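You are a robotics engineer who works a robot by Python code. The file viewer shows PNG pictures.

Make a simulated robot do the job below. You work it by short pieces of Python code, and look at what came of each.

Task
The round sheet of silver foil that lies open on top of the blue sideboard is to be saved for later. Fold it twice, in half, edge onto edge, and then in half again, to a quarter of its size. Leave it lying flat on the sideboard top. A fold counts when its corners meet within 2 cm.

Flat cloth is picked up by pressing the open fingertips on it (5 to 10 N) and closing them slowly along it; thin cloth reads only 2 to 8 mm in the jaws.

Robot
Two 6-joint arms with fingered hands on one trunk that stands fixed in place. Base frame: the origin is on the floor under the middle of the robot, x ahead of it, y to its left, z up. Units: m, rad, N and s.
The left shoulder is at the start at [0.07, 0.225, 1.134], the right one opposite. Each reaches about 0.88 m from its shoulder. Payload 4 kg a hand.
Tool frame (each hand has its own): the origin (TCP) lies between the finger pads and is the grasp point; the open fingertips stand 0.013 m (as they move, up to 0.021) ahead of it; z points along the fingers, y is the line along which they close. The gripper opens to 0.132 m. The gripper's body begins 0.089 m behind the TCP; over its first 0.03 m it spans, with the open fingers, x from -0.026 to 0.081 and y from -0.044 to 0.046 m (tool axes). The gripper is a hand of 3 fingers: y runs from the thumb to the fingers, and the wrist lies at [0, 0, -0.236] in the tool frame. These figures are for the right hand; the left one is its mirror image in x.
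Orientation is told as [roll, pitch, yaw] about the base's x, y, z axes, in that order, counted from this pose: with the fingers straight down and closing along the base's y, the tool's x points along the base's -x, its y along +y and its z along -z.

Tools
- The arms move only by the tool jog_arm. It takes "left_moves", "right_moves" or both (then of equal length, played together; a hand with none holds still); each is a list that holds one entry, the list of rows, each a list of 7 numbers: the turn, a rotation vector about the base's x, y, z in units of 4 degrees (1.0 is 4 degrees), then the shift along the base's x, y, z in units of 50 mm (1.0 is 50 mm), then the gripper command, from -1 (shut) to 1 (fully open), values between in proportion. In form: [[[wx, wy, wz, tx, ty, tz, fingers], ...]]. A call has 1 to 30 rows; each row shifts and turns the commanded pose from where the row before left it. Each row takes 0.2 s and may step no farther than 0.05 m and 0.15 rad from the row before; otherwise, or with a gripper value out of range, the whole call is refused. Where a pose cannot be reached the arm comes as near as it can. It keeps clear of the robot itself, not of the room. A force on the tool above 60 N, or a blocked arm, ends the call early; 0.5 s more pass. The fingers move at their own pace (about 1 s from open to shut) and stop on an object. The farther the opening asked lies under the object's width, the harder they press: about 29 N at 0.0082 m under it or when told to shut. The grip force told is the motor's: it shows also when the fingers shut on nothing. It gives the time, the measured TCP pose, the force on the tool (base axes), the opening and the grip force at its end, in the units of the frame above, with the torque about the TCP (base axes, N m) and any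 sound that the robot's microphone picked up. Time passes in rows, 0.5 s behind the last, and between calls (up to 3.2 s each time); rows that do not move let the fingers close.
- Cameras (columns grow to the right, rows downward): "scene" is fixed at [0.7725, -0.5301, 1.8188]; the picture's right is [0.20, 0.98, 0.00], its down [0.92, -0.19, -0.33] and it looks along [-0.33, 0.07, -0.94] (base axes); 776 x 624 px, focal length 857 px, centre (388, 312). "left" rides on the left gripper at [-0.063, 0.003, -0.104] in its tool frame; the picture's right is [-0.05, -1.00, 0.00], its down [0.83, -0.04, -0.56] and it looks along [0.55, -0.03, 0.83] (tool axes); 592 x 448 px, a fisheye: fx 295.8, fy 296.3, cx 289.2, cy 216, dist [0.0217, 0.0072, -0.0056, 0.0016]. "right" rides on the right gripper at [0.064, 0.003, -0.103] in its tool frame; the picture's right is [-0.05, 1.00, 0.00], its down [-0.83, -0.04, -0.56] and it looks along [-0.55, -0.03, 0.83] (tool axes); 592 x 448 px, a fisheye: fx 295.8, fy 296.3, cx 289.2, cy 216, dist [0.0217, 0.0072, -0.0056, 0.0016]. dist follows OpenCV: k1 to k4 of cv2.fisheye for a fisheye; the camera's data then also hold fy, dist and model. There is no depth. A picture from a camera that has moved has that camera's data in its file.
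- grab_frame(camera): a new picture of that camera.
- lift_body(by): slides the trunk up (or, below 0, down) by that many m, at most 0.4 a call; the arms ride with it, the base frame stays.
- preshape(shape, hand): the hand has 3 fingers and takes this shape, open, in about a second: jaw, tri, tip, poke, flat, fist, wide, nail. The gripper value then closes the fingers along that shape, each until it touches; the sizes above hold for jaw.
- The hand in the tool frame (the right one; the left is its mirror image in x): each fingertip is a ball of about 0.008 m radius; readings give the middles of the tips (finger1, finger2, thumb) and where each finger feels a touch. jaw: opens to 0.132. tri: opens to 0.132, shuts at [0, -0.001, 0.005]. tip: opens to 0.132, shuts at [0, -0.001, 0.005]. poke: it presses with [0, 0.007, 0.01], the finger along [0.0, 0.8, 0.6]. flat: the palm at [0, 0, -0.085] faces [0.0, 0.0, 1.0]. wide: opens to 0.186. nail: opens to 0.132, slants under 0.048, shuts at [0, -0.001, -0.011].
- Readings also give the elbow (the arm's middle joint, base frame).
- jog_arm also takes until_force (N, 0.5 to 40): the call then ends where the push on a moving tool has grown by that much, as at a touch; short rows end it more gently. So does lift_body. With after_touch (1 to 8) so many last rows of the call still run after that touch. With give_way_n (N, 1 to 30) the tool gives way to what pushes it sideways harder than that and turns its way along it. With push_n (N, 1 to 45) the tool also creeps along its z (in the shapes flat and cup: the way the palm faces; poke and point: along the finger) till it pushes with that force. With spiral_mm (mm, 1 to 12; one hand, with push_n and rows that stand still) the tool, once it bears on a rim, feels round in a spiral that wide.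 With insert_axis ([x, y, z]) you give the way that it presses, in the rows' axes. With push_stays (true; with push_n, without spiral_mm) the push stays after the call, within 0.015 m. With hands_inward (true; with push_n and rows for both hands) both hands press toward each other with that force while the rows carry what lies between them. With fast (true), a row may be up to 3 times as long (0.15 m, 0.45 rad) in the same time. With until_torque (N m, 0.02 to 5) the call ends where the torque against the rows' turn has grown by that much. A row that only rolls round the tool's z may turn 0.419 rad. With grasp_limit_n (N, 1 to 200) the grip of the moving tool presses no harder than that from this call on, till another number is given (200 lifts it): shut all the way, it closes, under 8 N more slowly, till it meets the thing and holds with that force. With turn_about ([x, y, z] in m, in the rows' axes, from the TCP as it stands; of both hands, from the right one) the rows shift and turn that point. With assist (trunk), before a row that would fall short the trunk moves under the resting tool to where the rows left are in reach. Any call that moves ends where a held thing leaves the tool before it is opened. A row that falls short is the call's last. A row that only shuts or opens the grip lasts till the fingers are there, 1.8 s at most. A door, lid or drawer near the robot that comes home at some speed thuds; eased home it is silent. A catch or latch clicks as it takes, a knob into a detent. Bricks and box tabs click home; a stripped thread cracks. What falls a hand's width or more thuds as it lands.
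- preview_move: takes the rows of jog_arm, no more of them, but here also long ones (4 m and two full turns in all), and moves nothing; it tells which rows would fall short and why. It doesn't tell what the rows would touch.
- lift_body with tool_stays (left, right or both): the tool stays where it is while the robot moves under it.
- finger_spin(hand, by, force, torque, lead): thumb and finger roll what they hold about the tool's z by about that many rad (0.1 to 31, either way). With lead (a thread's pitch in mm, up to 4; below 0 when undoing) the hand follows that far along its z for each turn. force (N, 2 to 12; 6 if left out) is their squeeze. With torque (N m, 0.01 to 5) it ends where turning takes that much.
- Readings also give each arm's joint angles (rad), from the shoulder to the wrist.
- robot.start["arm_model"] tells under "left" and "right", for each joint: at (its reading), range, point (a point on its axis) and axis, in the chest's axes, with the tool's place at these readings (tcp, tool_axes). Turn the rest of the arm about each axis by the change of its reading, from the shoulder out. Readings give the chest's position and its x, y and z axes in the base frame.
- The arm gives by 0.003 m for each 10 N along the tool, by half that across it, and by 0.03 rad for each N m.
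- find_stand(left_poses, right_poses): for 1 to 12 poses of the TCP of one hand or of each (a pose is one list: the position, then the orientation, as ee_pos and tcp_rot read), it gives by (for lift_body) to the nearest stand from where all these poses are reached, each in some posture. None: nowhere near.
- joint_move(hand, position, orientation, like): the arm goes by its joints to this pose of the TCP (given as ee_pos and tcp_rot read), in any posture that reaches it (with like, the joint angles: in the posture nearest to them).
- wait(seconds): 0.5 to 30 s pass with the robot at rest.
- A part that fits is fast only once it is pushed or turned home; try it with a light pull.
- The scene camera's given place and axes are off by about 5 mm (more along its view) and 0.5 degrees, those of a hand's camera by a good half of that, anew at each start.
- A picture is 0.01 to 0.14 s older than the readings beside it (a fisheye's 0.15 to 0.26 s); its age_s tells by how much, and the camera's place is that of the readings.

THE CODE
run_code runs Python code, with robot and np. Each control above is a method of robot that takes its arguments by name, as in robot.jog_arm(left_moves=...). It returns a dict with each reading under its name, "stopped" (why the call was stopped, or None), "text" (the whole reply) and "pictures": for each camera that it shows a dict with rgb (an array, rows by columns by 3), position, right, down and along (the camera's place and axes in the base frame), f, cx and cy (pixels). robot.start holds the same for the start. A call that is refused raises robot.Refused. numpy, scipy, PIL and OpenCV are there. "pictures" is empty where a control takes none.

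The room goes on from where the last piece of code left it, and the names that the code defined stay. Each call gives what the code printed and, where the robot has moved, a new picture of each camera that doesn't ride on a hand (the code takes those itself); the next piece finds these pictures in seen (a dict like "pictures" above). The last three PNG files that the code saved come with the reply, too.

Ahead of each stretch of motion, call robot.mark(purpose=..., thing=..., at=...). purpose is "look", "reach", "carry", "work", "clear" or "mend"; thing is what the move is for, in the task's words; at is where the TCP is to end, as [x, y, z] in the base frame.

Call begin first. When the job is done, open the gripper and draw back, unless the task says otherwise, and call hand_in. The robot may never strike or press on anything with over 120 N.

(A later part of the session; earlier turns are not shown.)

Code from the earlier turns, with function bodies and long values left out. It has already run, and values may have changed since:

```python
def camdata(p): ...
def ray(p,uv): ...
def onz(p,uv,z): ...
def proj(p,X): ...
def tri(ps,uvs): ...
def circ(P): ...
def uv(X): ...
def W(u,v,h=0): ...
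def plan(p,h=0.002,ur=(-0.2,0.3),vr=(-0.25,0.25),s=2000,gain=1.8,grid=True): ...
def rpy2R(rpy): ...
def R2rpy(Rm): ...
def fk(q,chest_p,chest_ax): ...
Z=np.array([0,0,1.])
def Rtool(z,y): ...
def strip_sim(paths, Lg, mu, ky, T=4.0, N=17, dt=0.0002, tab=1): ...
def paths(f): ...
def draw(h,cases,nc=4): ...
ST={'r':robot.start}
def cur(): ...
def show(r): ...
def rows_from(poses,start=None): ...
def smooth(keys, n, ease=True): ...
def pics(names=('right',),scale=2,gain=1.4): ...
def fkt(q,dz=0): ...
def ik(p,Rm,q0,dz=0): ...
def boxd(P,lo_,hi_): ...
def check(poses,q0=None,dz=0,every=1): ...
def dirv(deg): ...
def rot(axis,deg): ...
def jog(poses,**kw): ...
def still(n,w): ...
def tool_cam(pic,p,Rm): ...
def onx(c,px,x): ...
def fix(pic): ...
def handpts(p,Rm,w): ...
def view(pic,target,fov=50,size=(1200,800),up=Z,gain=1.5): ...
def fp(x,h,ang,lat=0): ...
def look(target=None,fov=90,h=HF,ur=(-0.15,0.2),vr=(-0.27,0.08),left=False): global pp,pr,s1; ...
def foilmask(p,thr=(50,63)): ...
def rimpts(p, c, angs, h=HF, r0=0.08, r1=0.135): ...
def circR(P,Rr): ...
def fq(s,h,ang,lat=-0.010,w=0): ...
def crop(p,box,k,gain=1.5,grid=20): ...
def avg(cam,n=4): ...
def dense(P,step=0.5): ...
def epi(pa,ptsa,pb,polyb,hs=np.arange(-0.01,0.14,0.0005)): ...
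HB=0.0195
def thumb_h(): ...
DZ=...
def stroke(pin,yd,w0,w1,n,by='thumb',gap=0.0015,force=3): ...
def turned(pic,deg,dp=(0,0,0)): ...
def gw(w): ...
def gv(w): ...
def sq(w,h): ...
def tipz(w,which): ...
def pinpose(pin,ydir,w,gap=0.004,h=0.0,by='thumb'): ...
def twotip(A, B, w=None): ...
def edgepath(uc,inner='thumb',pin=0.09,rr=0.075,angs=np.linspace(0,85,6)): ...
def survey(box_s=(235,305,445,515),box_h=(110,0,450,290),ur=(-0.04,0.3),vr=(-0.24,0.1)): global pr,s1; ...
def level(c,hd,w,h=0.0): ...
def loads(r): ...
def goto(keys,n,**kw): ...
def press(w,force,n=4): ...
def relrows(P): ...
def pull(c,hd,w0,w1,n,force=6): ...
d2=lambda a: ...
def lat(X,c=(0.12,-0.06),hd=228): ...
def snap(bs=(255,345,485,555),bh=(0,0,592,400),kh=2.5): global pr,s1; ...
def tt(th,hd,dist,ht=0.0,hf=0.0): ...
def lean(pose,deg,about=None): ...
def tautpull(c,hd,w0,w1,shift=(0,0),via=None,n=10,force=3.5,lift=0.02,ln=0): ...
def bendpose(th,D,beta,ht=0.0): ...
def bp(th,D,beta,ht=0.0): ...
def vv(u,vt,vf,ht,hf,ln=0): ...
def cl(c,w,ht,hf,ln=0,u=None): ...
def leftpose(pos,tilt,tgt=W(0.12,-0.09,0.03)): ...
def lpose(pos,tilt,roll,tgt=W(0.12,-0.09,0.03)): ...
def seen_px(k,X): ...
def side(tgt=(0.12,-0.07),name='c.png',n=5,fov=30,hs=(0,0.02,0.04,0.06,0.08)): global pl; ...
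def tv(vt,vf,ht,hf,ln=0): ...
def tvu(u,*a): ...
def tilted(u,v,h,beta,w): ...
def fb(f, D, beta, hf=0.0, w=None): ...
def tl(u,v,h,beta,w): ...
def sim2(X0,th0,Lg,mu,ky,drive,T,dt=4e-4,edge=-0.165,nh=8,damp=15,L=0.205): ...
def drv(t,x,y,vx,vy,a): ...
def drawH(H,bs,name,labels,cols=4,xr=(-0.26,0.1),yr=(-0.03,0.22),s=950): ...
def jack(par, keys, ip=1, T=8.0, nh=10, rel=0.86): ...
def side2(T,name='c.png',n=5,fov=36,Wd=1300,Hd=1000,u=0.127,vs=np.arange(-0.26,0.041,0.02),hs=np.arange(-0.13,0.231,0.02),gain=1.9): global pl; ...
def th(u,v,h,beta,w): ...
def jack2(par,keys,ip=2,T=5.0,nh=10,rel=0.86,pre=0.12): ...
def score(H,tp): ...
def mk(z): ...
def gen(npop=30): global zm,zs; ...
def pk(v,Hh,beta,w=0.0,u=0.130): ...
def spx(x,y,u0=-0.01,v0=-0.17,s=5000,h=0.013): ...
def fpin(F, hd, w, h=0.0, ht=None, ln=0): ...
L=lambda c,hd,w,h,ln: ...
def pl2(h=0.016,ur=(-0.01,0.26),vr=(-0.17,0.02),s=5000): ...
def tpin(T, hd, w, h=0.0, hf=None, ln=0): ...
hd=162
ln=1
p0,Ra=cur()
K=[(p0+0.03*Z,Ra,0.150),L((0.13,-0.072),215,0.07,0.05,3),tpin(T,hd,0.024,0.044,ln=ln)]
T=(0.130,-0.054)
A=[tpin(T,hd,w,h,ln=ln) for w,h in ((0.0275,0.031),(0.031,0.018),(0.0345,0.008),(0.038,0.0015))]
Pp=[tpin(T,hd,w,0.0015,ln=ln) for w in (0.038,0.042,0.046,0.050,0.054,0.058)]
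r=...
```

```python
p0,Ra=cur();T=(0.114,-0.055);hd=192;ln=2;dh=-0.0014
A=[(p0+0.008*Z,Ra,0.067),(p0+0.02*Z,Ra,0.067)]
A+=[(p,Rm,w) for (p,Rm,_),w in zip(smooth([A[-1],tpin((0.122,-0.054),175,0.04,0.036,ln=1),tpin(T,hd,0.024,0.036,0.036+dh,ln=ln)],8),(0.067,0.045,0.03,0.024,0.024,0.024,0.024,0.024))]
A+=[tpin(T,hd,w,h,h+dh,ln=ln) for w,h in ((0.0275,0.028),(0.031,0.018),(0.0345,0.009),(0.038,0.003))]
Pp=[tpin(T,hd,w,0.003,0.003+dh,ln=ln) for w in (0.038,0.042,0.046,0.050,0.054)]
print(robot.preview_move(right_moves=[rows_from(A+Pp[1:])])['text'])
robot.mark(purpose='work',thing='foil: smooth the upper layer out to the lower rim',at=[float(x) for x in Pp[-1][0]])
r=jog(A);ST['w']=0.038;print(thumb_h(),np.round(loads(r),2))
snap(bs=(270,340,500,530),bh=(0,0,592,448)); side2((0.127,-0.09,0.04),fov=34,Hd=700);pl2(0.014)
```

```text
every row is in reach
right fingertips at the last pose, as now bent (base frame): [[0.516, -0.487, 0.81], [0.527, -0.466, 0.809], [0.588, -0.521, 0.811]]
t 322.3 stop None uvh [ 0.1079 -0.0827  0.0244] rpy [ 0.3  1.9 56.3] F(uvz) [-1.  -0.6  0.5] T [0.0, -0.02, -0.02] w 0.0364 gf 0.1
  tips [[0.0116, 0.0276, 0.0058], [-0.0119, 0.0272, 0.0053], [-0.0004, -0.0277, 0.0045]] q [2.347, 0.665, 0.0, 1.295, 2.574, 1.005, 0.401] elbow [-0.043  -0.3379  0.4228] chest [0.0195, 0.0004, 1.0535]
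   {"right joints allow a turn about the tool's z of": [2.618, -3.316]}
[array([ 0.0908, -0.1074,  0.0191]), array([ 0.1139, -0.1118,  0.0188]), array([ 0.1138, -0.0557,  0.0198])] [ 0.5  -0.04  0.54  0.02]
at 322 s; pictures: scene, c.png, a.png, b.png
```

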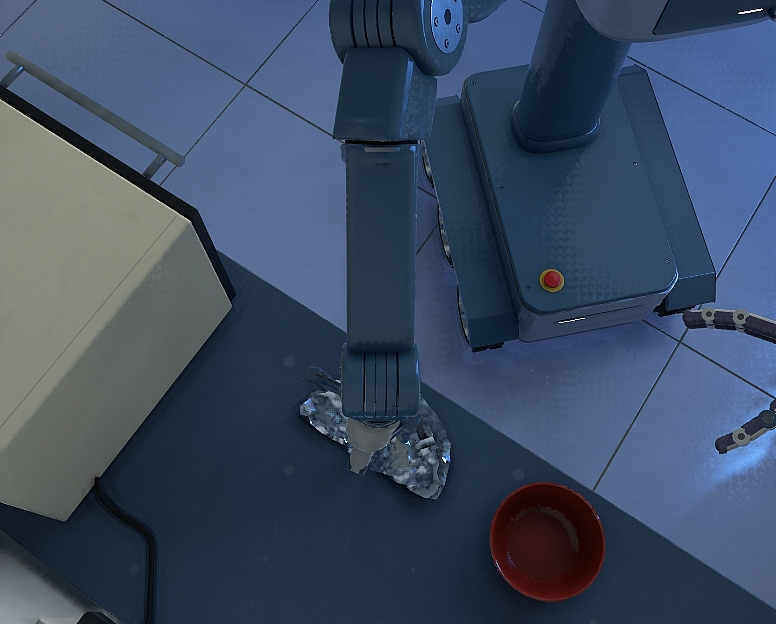

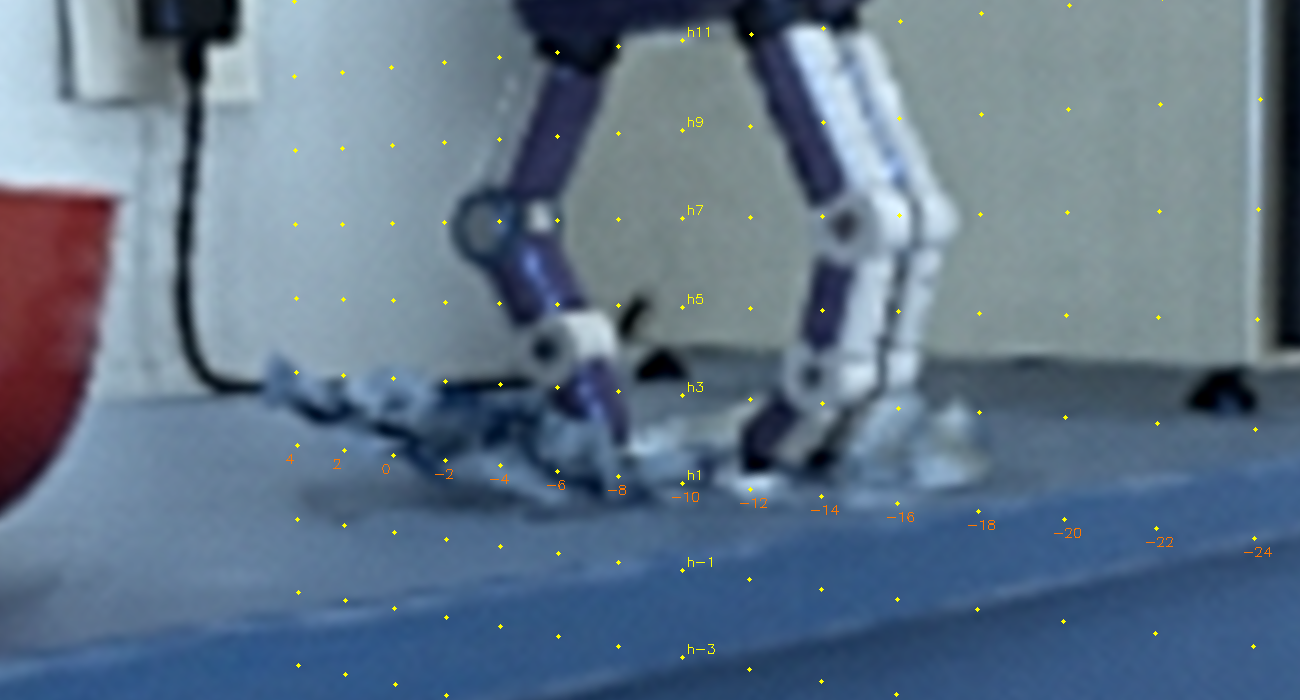

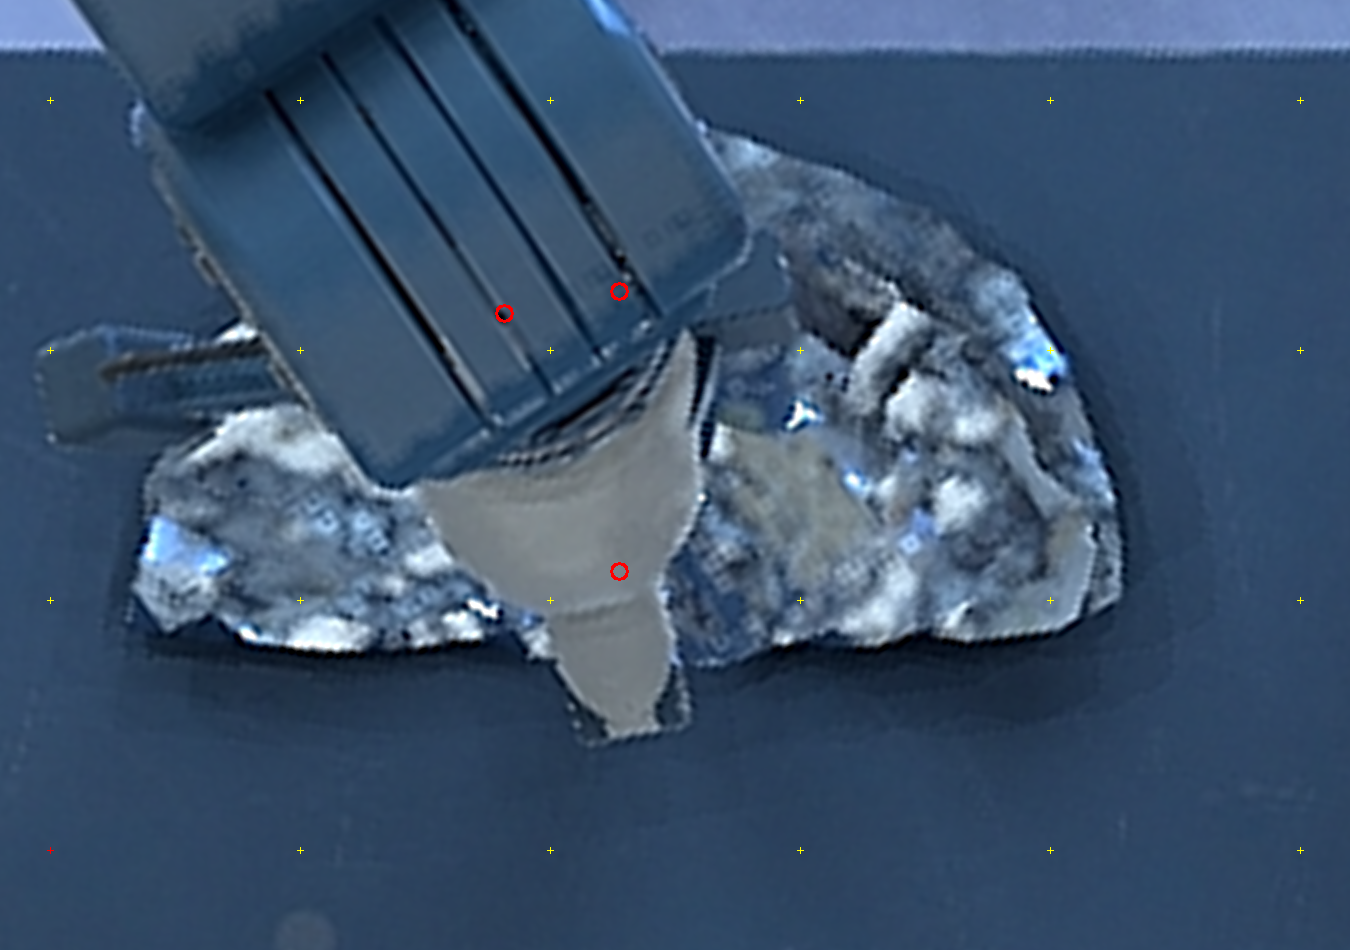

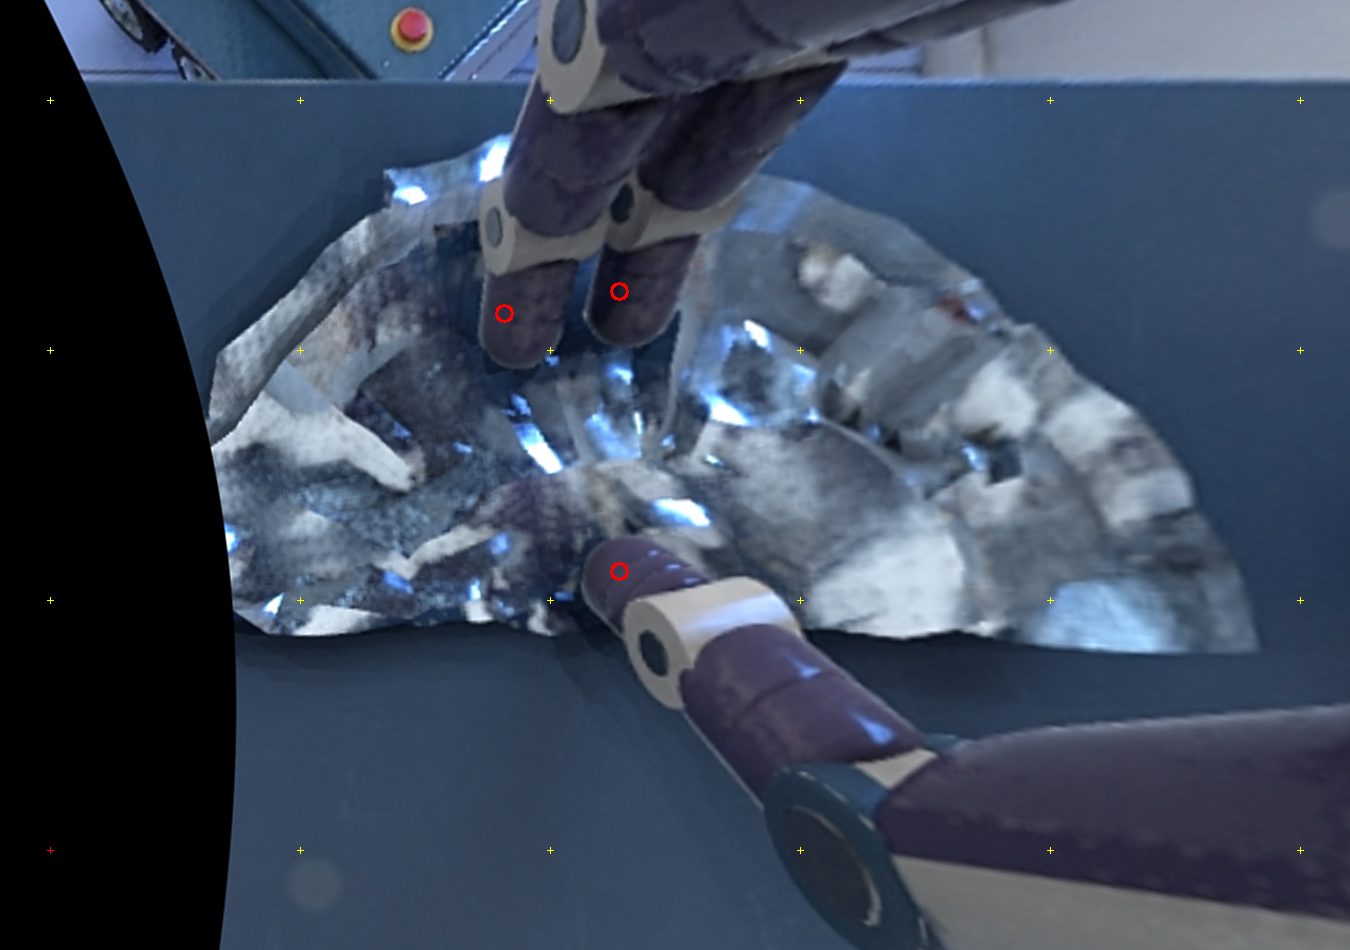

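```python
Pl=(Pp[-1][0]+0.018*Z,Pp[-1][1],0.058)
r=robot.jog_arm(right_moves=[still(4,0.038)+relrows(Pp)],push_n=4.5);show(r);ST['w']=0.054;print(thumb_h(),np.round(loads(r),2))
snap(bs=(270,340,500,530),bh=(0,0,592,448)); side2((0.127,-0.09,0.04),fov=34,Hd=700);pl2(0.014)
```

```text
t 324.6 stop None uvh [ 0.1072 -0.0916  0.0249] rpy [ 0.4  1.8 56.3] F(uvz) [-0.1  0.8  3.4] T [0.07, 0.07, 0.03] w 0.0563 gf 9.5
  tips [[0.0116, 0.0347, 0.0049], [-0.0119, 0.0398, 0.0051], [-0.0001, -0.0365, 0.0046]] q [2.374, 0.677, 0.0, 1.34, 2.545, 0.993, 0.429] elbow [-0.0478 -0.3445  0.4239] chest [0.0193, 0.0006, 1.0535]
   {'right_touch': [None, None, [-0.0047, -0.0399, 0.014]], "right joints allow a turn about the tool's z of": [2.618, -3.316]}
[array([ 0.0886, -0.1233,  0.0206]), array([ 0.1106, -0.133 ,  0.0197]), array([ 0.1145, -0.0559,  0.02  ])] [ 3.4   2.99  0.41 -0.1 ]
at 325 s; pictures: scene, c.png, a.png, b.png
```

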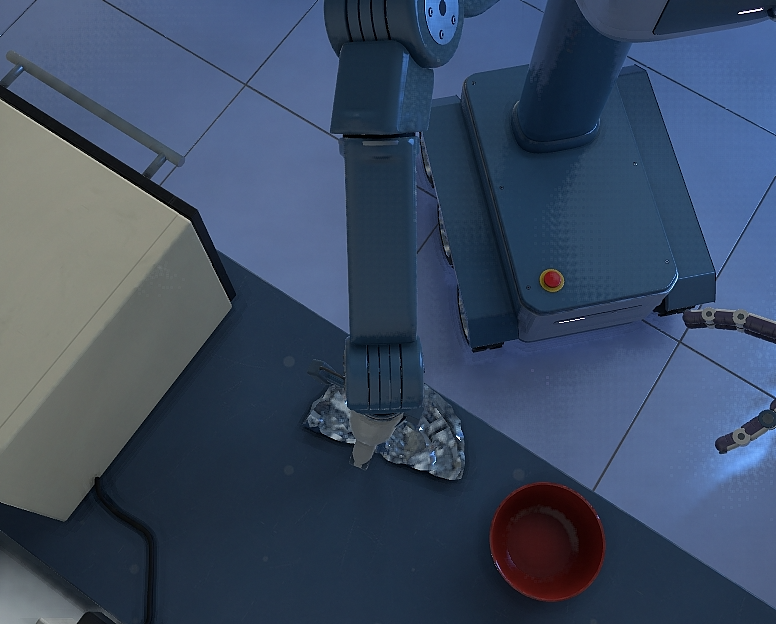

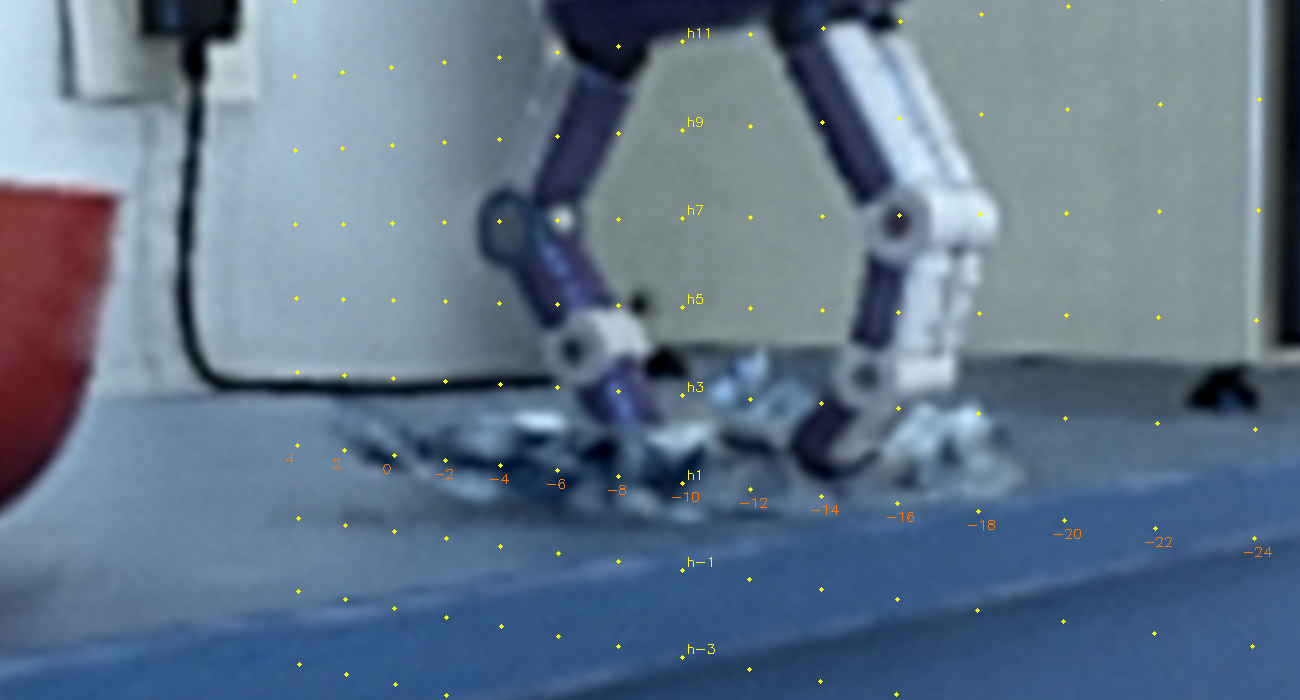

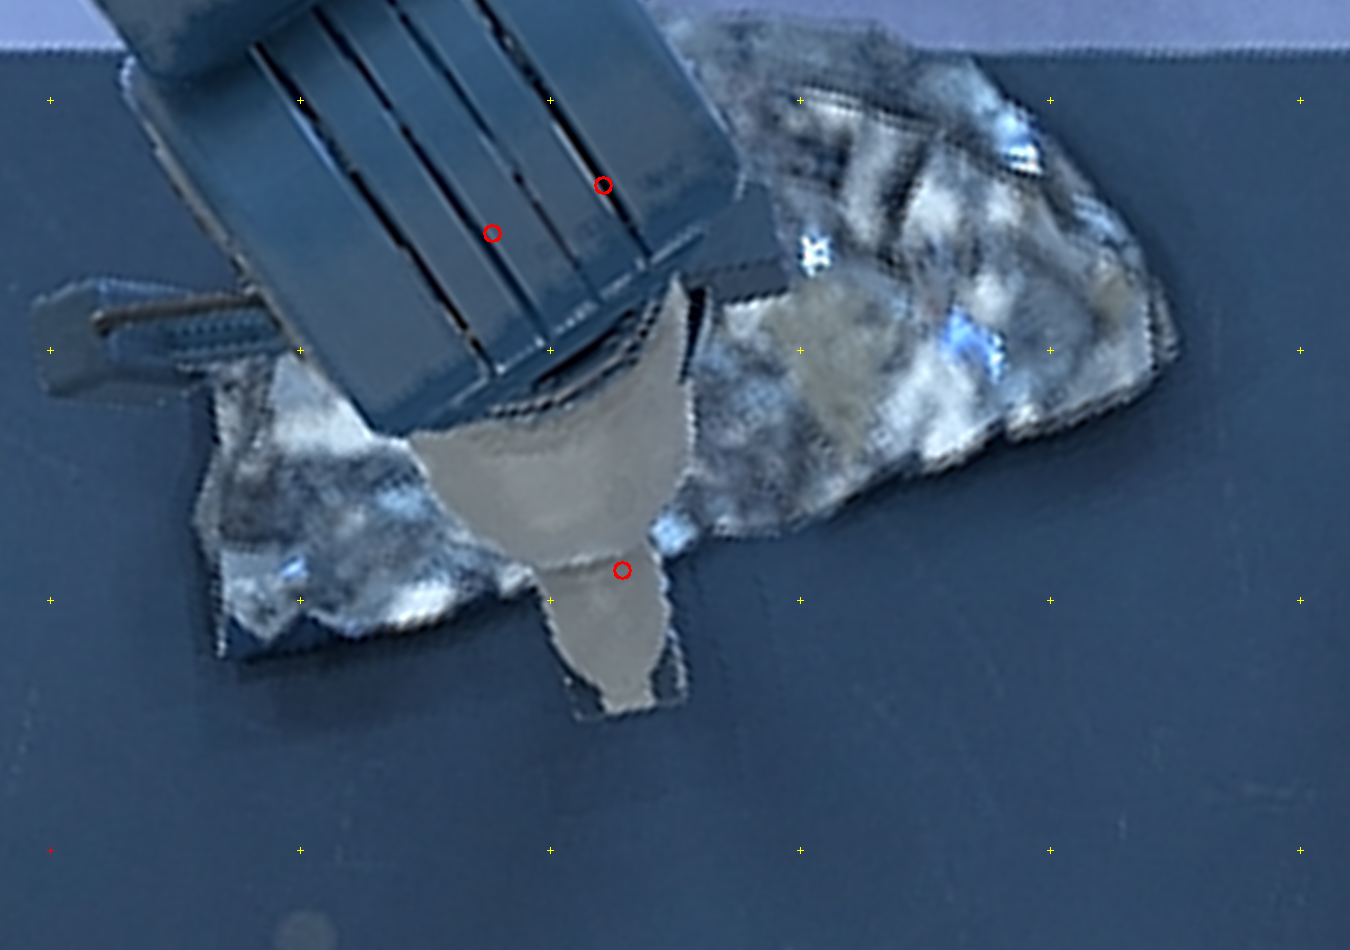

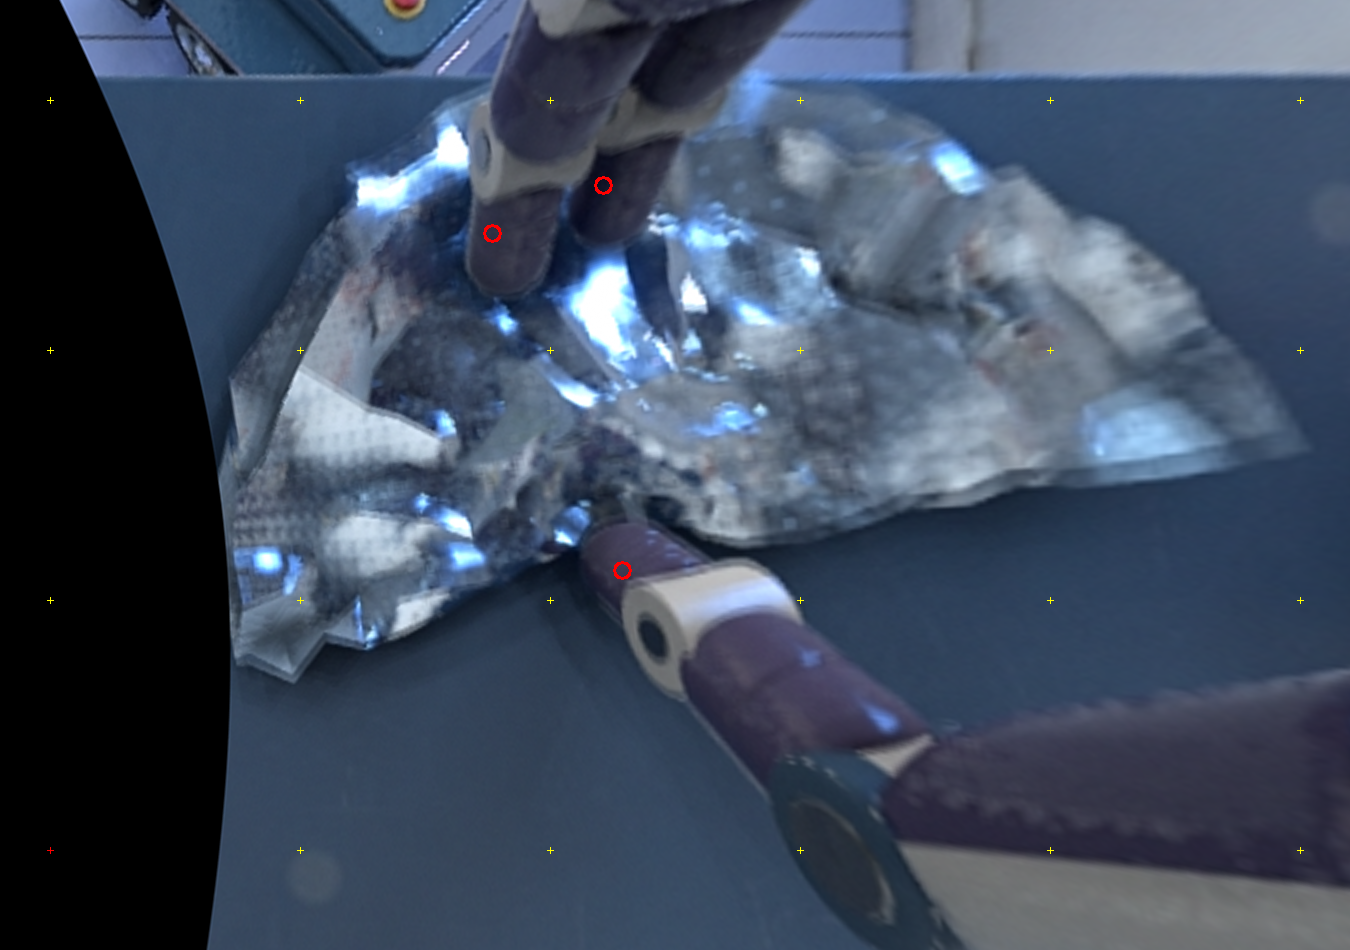

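```python
p0,Ra=cur()
A=[(p0+0.008*Z,Ra,0.062),(p0+0.02*Z,Ra,0.066)]
A+=smooth([A[-1],L((0.118,-0.135),240,0.09,0.06,3),L((0.128,-0.185),284,0.11,0.075,0)],14)
print(robot.preview_move(right_moves=[rows_from(A)])['text'])
robot.mark(purpose='look',thing='foil: how the rims of the first fold meet',at=[float(x) for x in A[-1][0]])
r=jog(A);ST['w']=0.11
s1=avg('scene',6);pr=fix(avg('right',4));side2((0.127,-0.09,0.04),fov=34,Hd=700);pl2(0.014,vr=(-0.2,-0.01))
```

```text
every row is in reach
right fingertips at the last pose, as now bent (base frame): [[0.497, -0.445, 0.882], [0.475, -0.435, 0.882], [0.517, -0.389, 0.882]]
t 329.4 stop None uvh [ 0.128  -0.1853  0.0969] rpy [  0.2   0.1 148.9] F(uvz) [ 0.5 -0.6  0.5] T [0.0, 0.0, -0.02] w 0.1087 gf 0.1
  tips [[0.0123, 0.0624, 0.0047], [-0.012, 0.0631, 0.0045], [0.0009, -0.0638, 0.0042]] q [2.745, 0.682, 0.0, 1.744, 2.395, 1.025, -0.897] elbow [-0.1026 -0.3904  0.4836] chest [0.0195, 0.0002, 1.0535]
   {"right joints allow a turn about the tool's z of": [3.84, -1.92]}
at 329 s; pictures: scene, c.png, a.png, b.png
```

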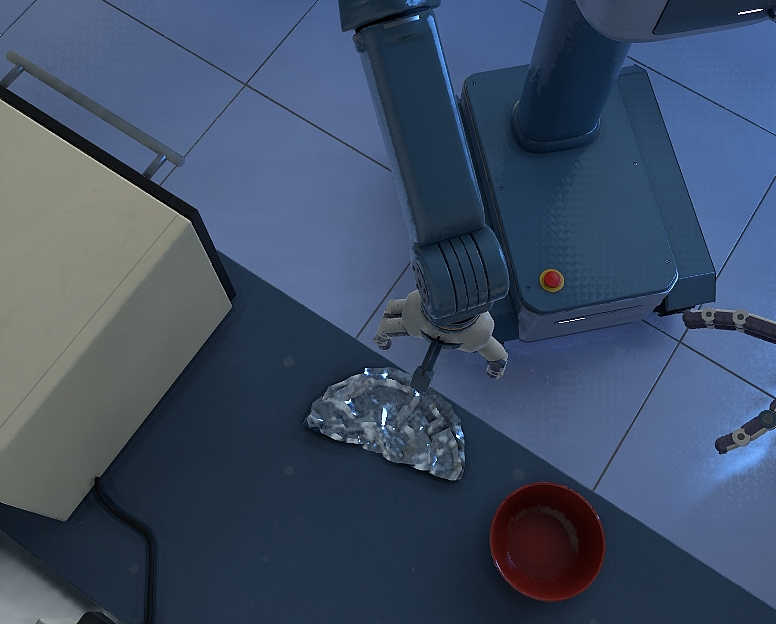

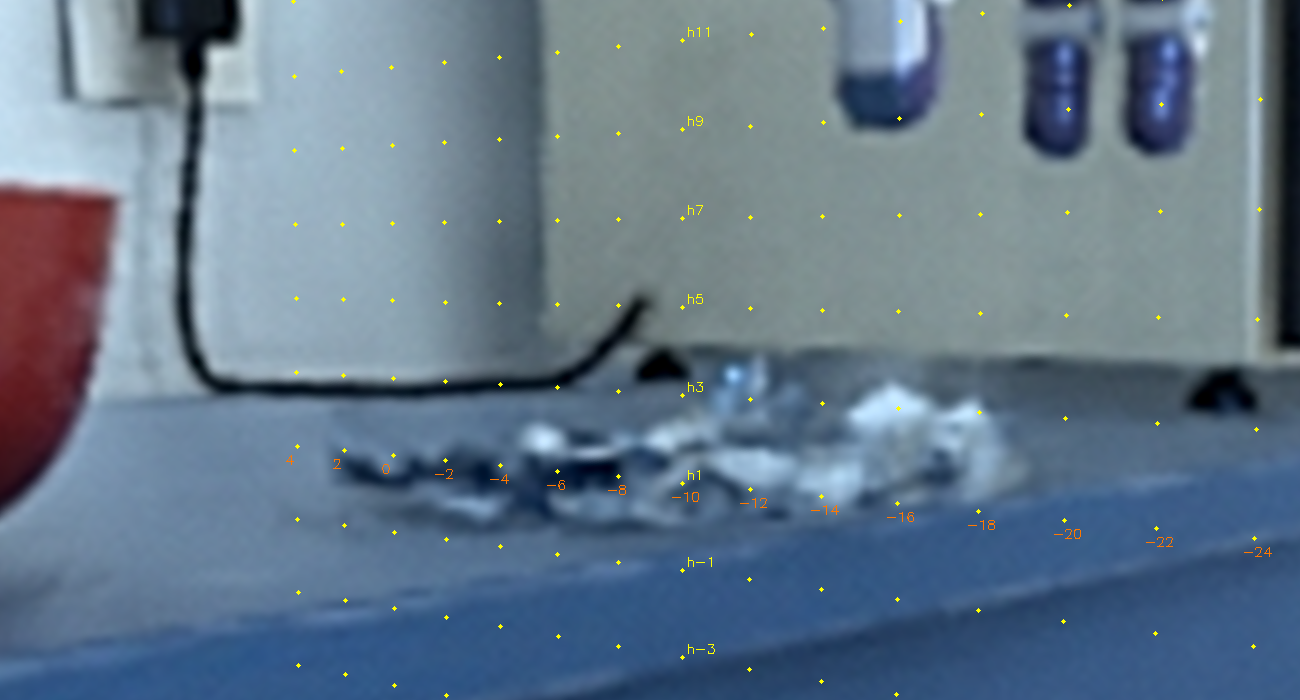

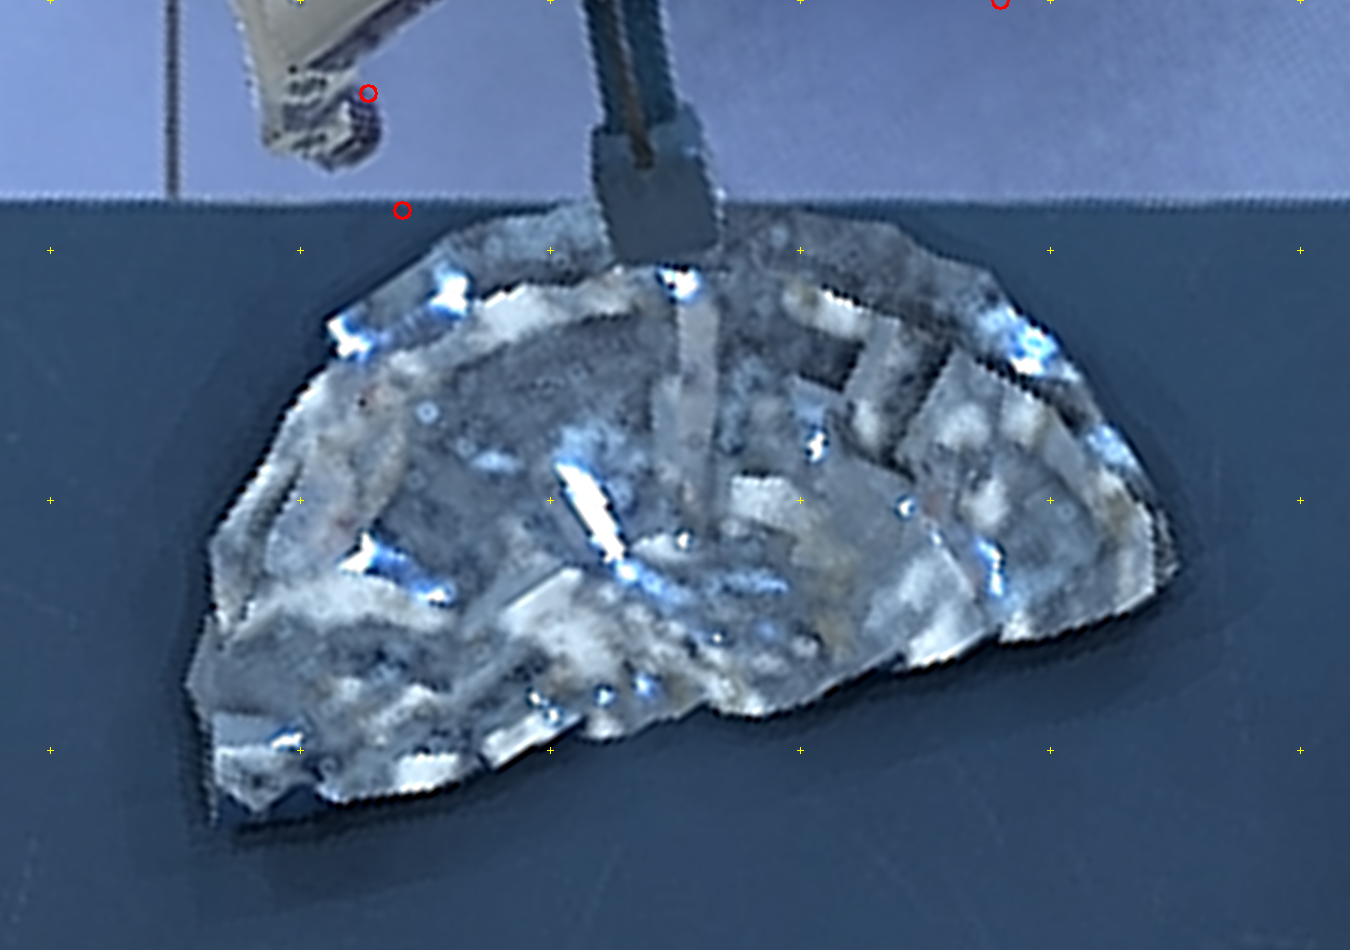

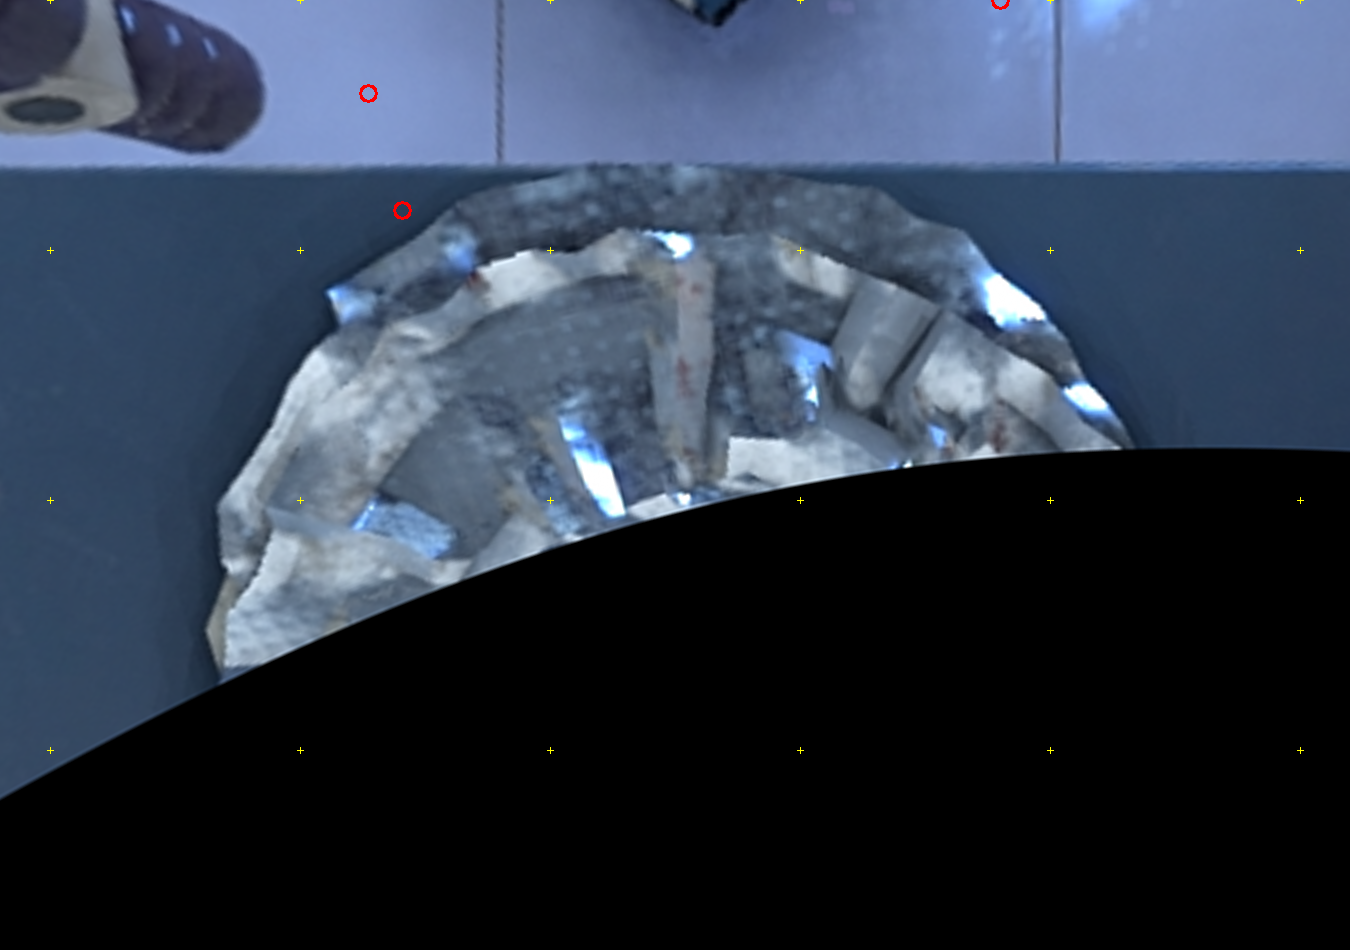

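```python
F=np.array((0.0495,-0.0711));hd=284;W2=0.107
p0,Ra=cur()
A=smooth([(p0,Ra,0.11),fpin(F+(0.01,-0.03),hd,0.097,0.055),fpin(F+(0.001,0),hd,0.096,0.033)],9)
A=[(p,Rm,0.096) for p,Rm,w in A]+[fpin(F,hd,w,h,h+0.0005) for w,h in ((0.0995,0.021),(0.103,0.01),(W2,0.002))]
Fe=np.array((0.130,-0.034))
Pr=[]
c0=F-d2(hd)*0.075;c1=Fe-d2(360)*0.075
for s in np.linspace(0,1,13):
    e=0.5*s+0.5*(1-np.cos(np.pi*s))/2;h_=hd+(360-hd)*e;Pr.append(fpin(c0+(c1-c0)*e+d2(h_)*0.075,h_,W2,0.002,0.0025))
print(robot.preview_move(right_moves=[rows_from(A+Pr[1:])])['text']);check(A+Pr[1:],dz=DZ,every=4)
robot.mark(purpose='reach',thing='foil half: press on it to turn it',at=[float(x) for x in A[-1][0]])
r=jog(A);ST['w']=W2;print(thumb_h(),np.round(loads(r),2))
s1=avg('scene',3);pr=fix(avg('right',3));side2((0.127,-0.09,0.04),fov=34,Hd=700);pl2(0.014,vr=(-0.2,-0.01))
```

```text
every row is in reach
right fingertips at the last pose, as now bent (base frame): [[0.618, -0.513, 0.812], [0.601, -0.53, 0.811], [0.52, -0.431, 0.811]]
0 [ 0.127  -0.177   0.0964] [ 2.73  0.68  1.71  2.41  1.03 -0.92] err 0.0 0.0 elb [-0.08 -0.37  0.48] wr [ 0.13 -0.18  0.33] oven 0.245
4 [ 0.1174 -0.1233  0.0822] [ 2.58  0.68  1.49  2.48  1.06 -1.08] err 0.0 0.0 elb [-0.06 -0.35  0.46] wr [ 0.12 -0.12  0.32] oven 0.221
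8 [ 0.1059 -0.0849  0.0568] [ 2.44  0.69  1.32  2.55  1.05 -1.2 ] err 0.0 0.0 elb [-0.04 -0.33  0.43] wr [ 0.11 -0.09  0.29] oven 0.2
12 [ 0.1108 -0.0864  0.026 ] [ 2.37  0.68  1.33  2.57  0.98 -1.27] err 0.0 0.0 elb [-0.03 -0.32  0.42] wr [ 0.11 -0.09  0.26] oven 0.197
16 [ 0.1163 -0.0884  0.026 ] [ 2.37  0.67  1.33  2.58  0.97 -1.72] err 0.0 0.0 elb [-0.03 -0.32  0.42] wr [ 0.12 -0.09  0.26] oven 0.201
20 [ 0.1252 -0.093   0.026 ] [ 2.37  0.65  1.35  2.59  0.96 -2.25] err 0.0 0.0 elb [-0.02 -0.33  0.42] wr [ 0.13 -0.09  0.26] oven 0.209
23 [ 0.13   -0.0965  0.026 ] [ 2.37  0.64  1.36  2.6   0.95 -2.5 ] err 0.0 0.0 elb [-0.02 -0.33  0.42] wr [ 0.13 -0.1   0.26] oven 0.213
t 332.9 stop None uvh [ 0.1091 -0.0839  0.027 ] rpy [  0.6   0.1 148.6] F(uvz) [0.2 0.1 0.3] T [0.01, 0.02, -0.01] w 0.1048 gf 0.0
  tips [[0.012, 0.0605, 0.0052], [-0.0127, 0.0614, 0.0048], [0.0001, -0.0627, 0.0042]] q [2.372, 0.682, 0.0, 1.323, 2.567, 0.986, -1.203] elbow [-0.0502 -0.3395  0.4246] chest [0.0196, 0.0003, 1.0535]
   {"right joints allow a turn about the tool's z of": [4.189, -1.745]}
[array([ 0.0532, -0.0576,  0.0225]), array([ 0.0464, -0.0814,  0.0229]), array([ 0.1699, -0.0989,  0.0221])] [ 0.3   0.17  0.13 -0.  ]
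at 333 s; pictures: scene, c.png, a.png, b.png
```

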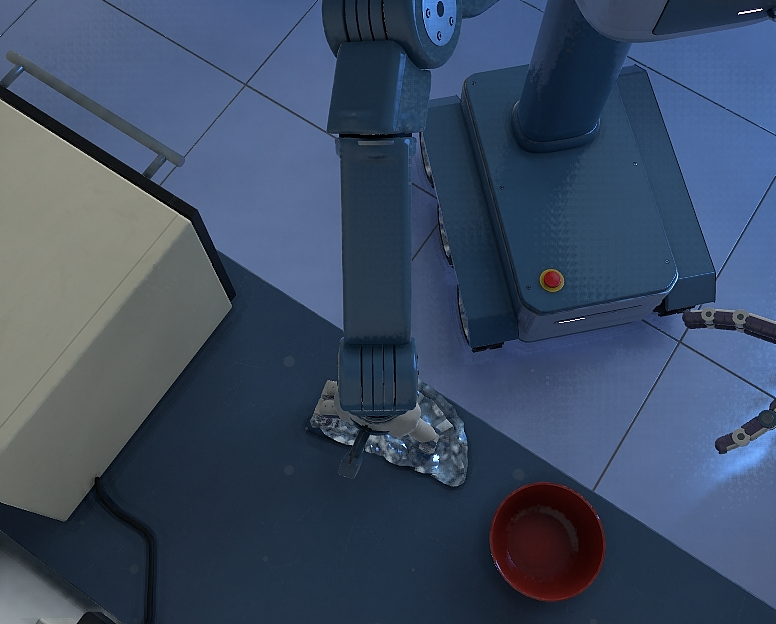

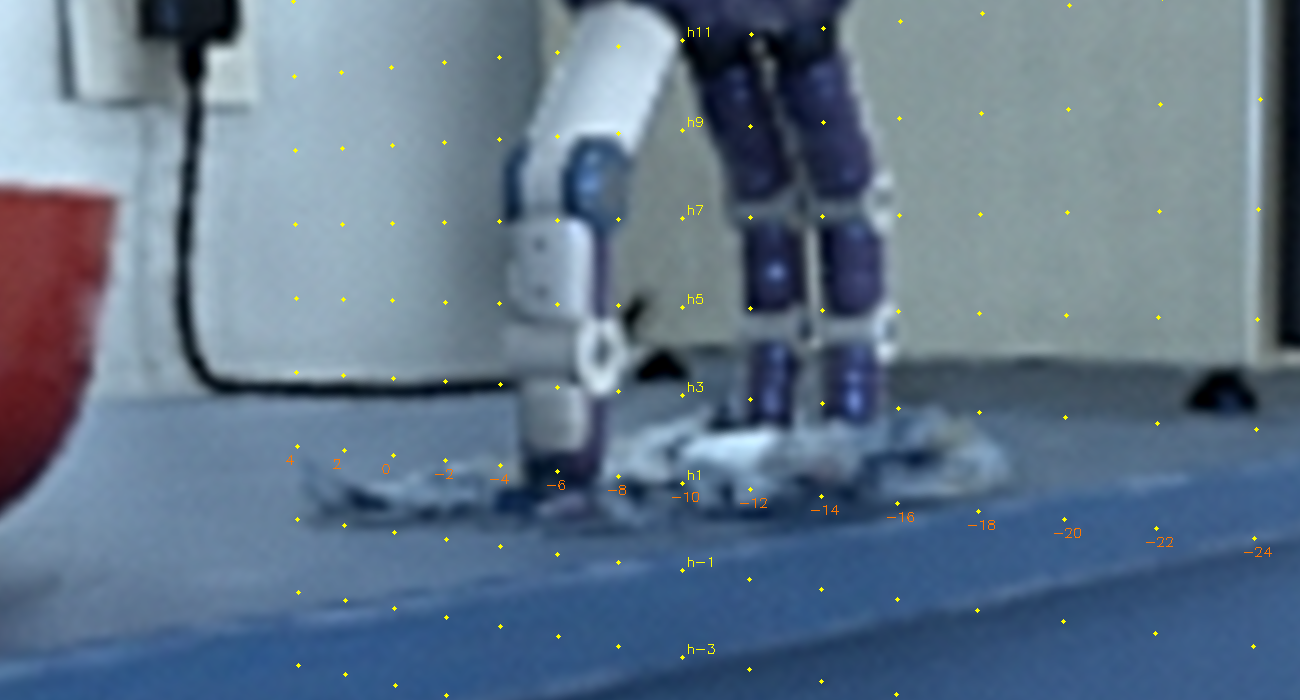

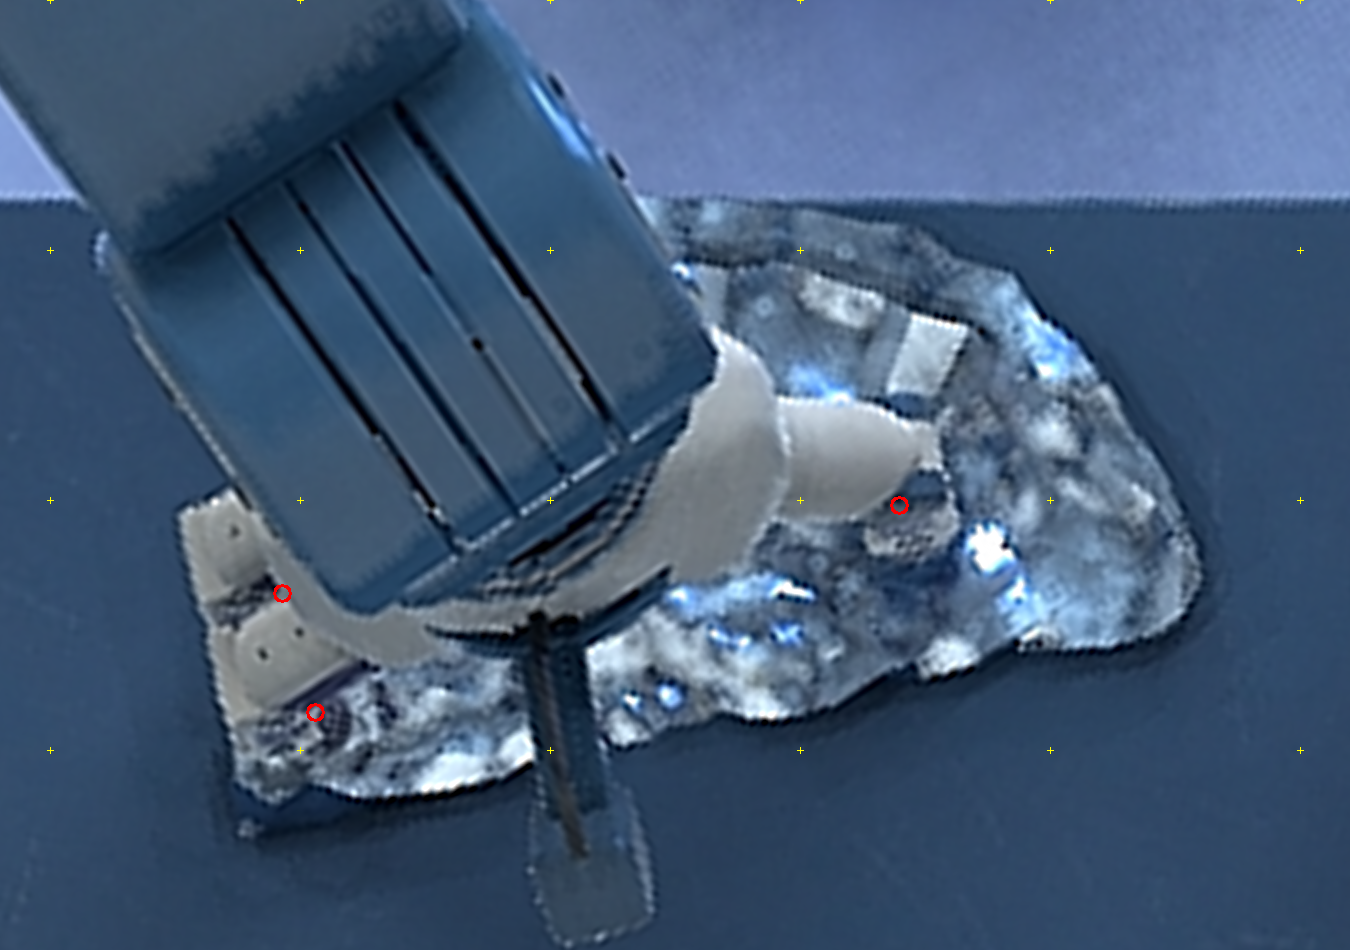

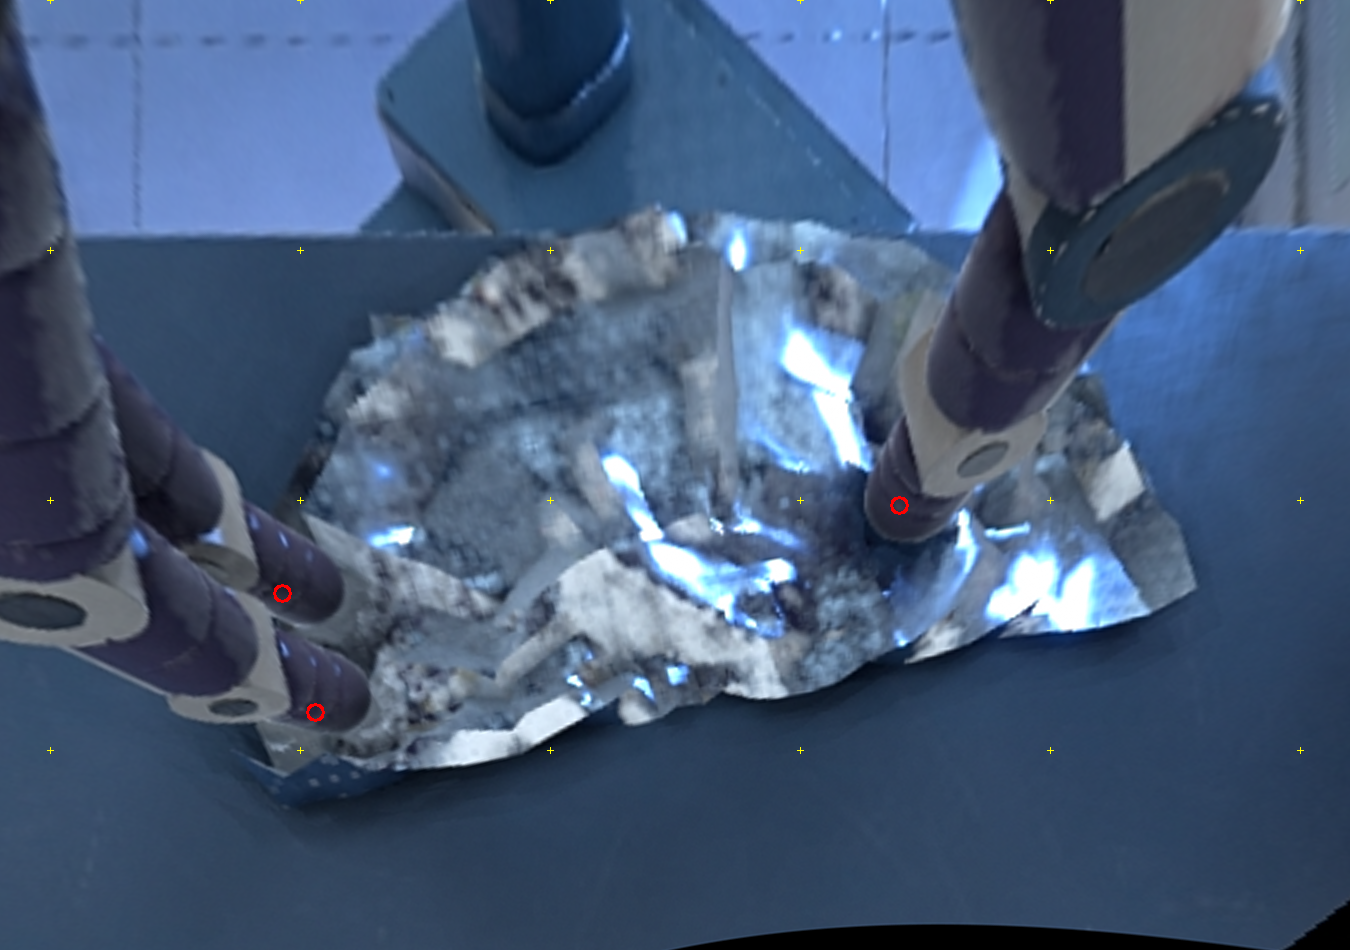

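```python
robot.mark(purpose='work',thing='foil half: turn it square to the front edge',at=[float(x) for x in Pr[-1][0]])
r=robot.jog_arm(right_moves=[still(4,W2)+relrows(Pr)],push_n=3.0);show(r);print(thumb_h(),np.round(loads(r),2))
s1=avg('scene',3);pr=fix(avg('right',3));side2((0.127,-0.09,0.04),fov=34,Hd=700);pl2(0.014,ur=(0.0,0.24),vr=(-0.23,0.02),s=4400)
```

```text
t 336.7 stop None uvh [ 0.1282 -0.0948  0.0238] rpy [   0.3    0.2 -135.4] F(uvz) [ 0.6 -0.4  2.9] T [0.03, 0.02, 0.0] w 0.1072 gf 0.0
  tips [[0.012, 0.0622, 0.0046], [-0.0127, 0.0614, 0.0048], [0.0002, -0.0621, 0.0045]] q [2.363, 0.642, 0.0, 1.351, 2.604, 0.953, -2.508] elbow [-0.0371 -0.3425  0.429 ] chest [0.0194, 0.0006, 1.0535]
   {"right joints allow a turn about the tool's z of": [5.411, -0.349]}
[array([ 0.1402, -0.0325,  0.0195]), array([ 0.1155, -0.0333,  0.0193]), array([ 0.1285, -0.1568,  0.019 ])] [2.9  1.17 1.73 0.04]
at 337 s; pictures: scene, c.png, a.png, b.png
```

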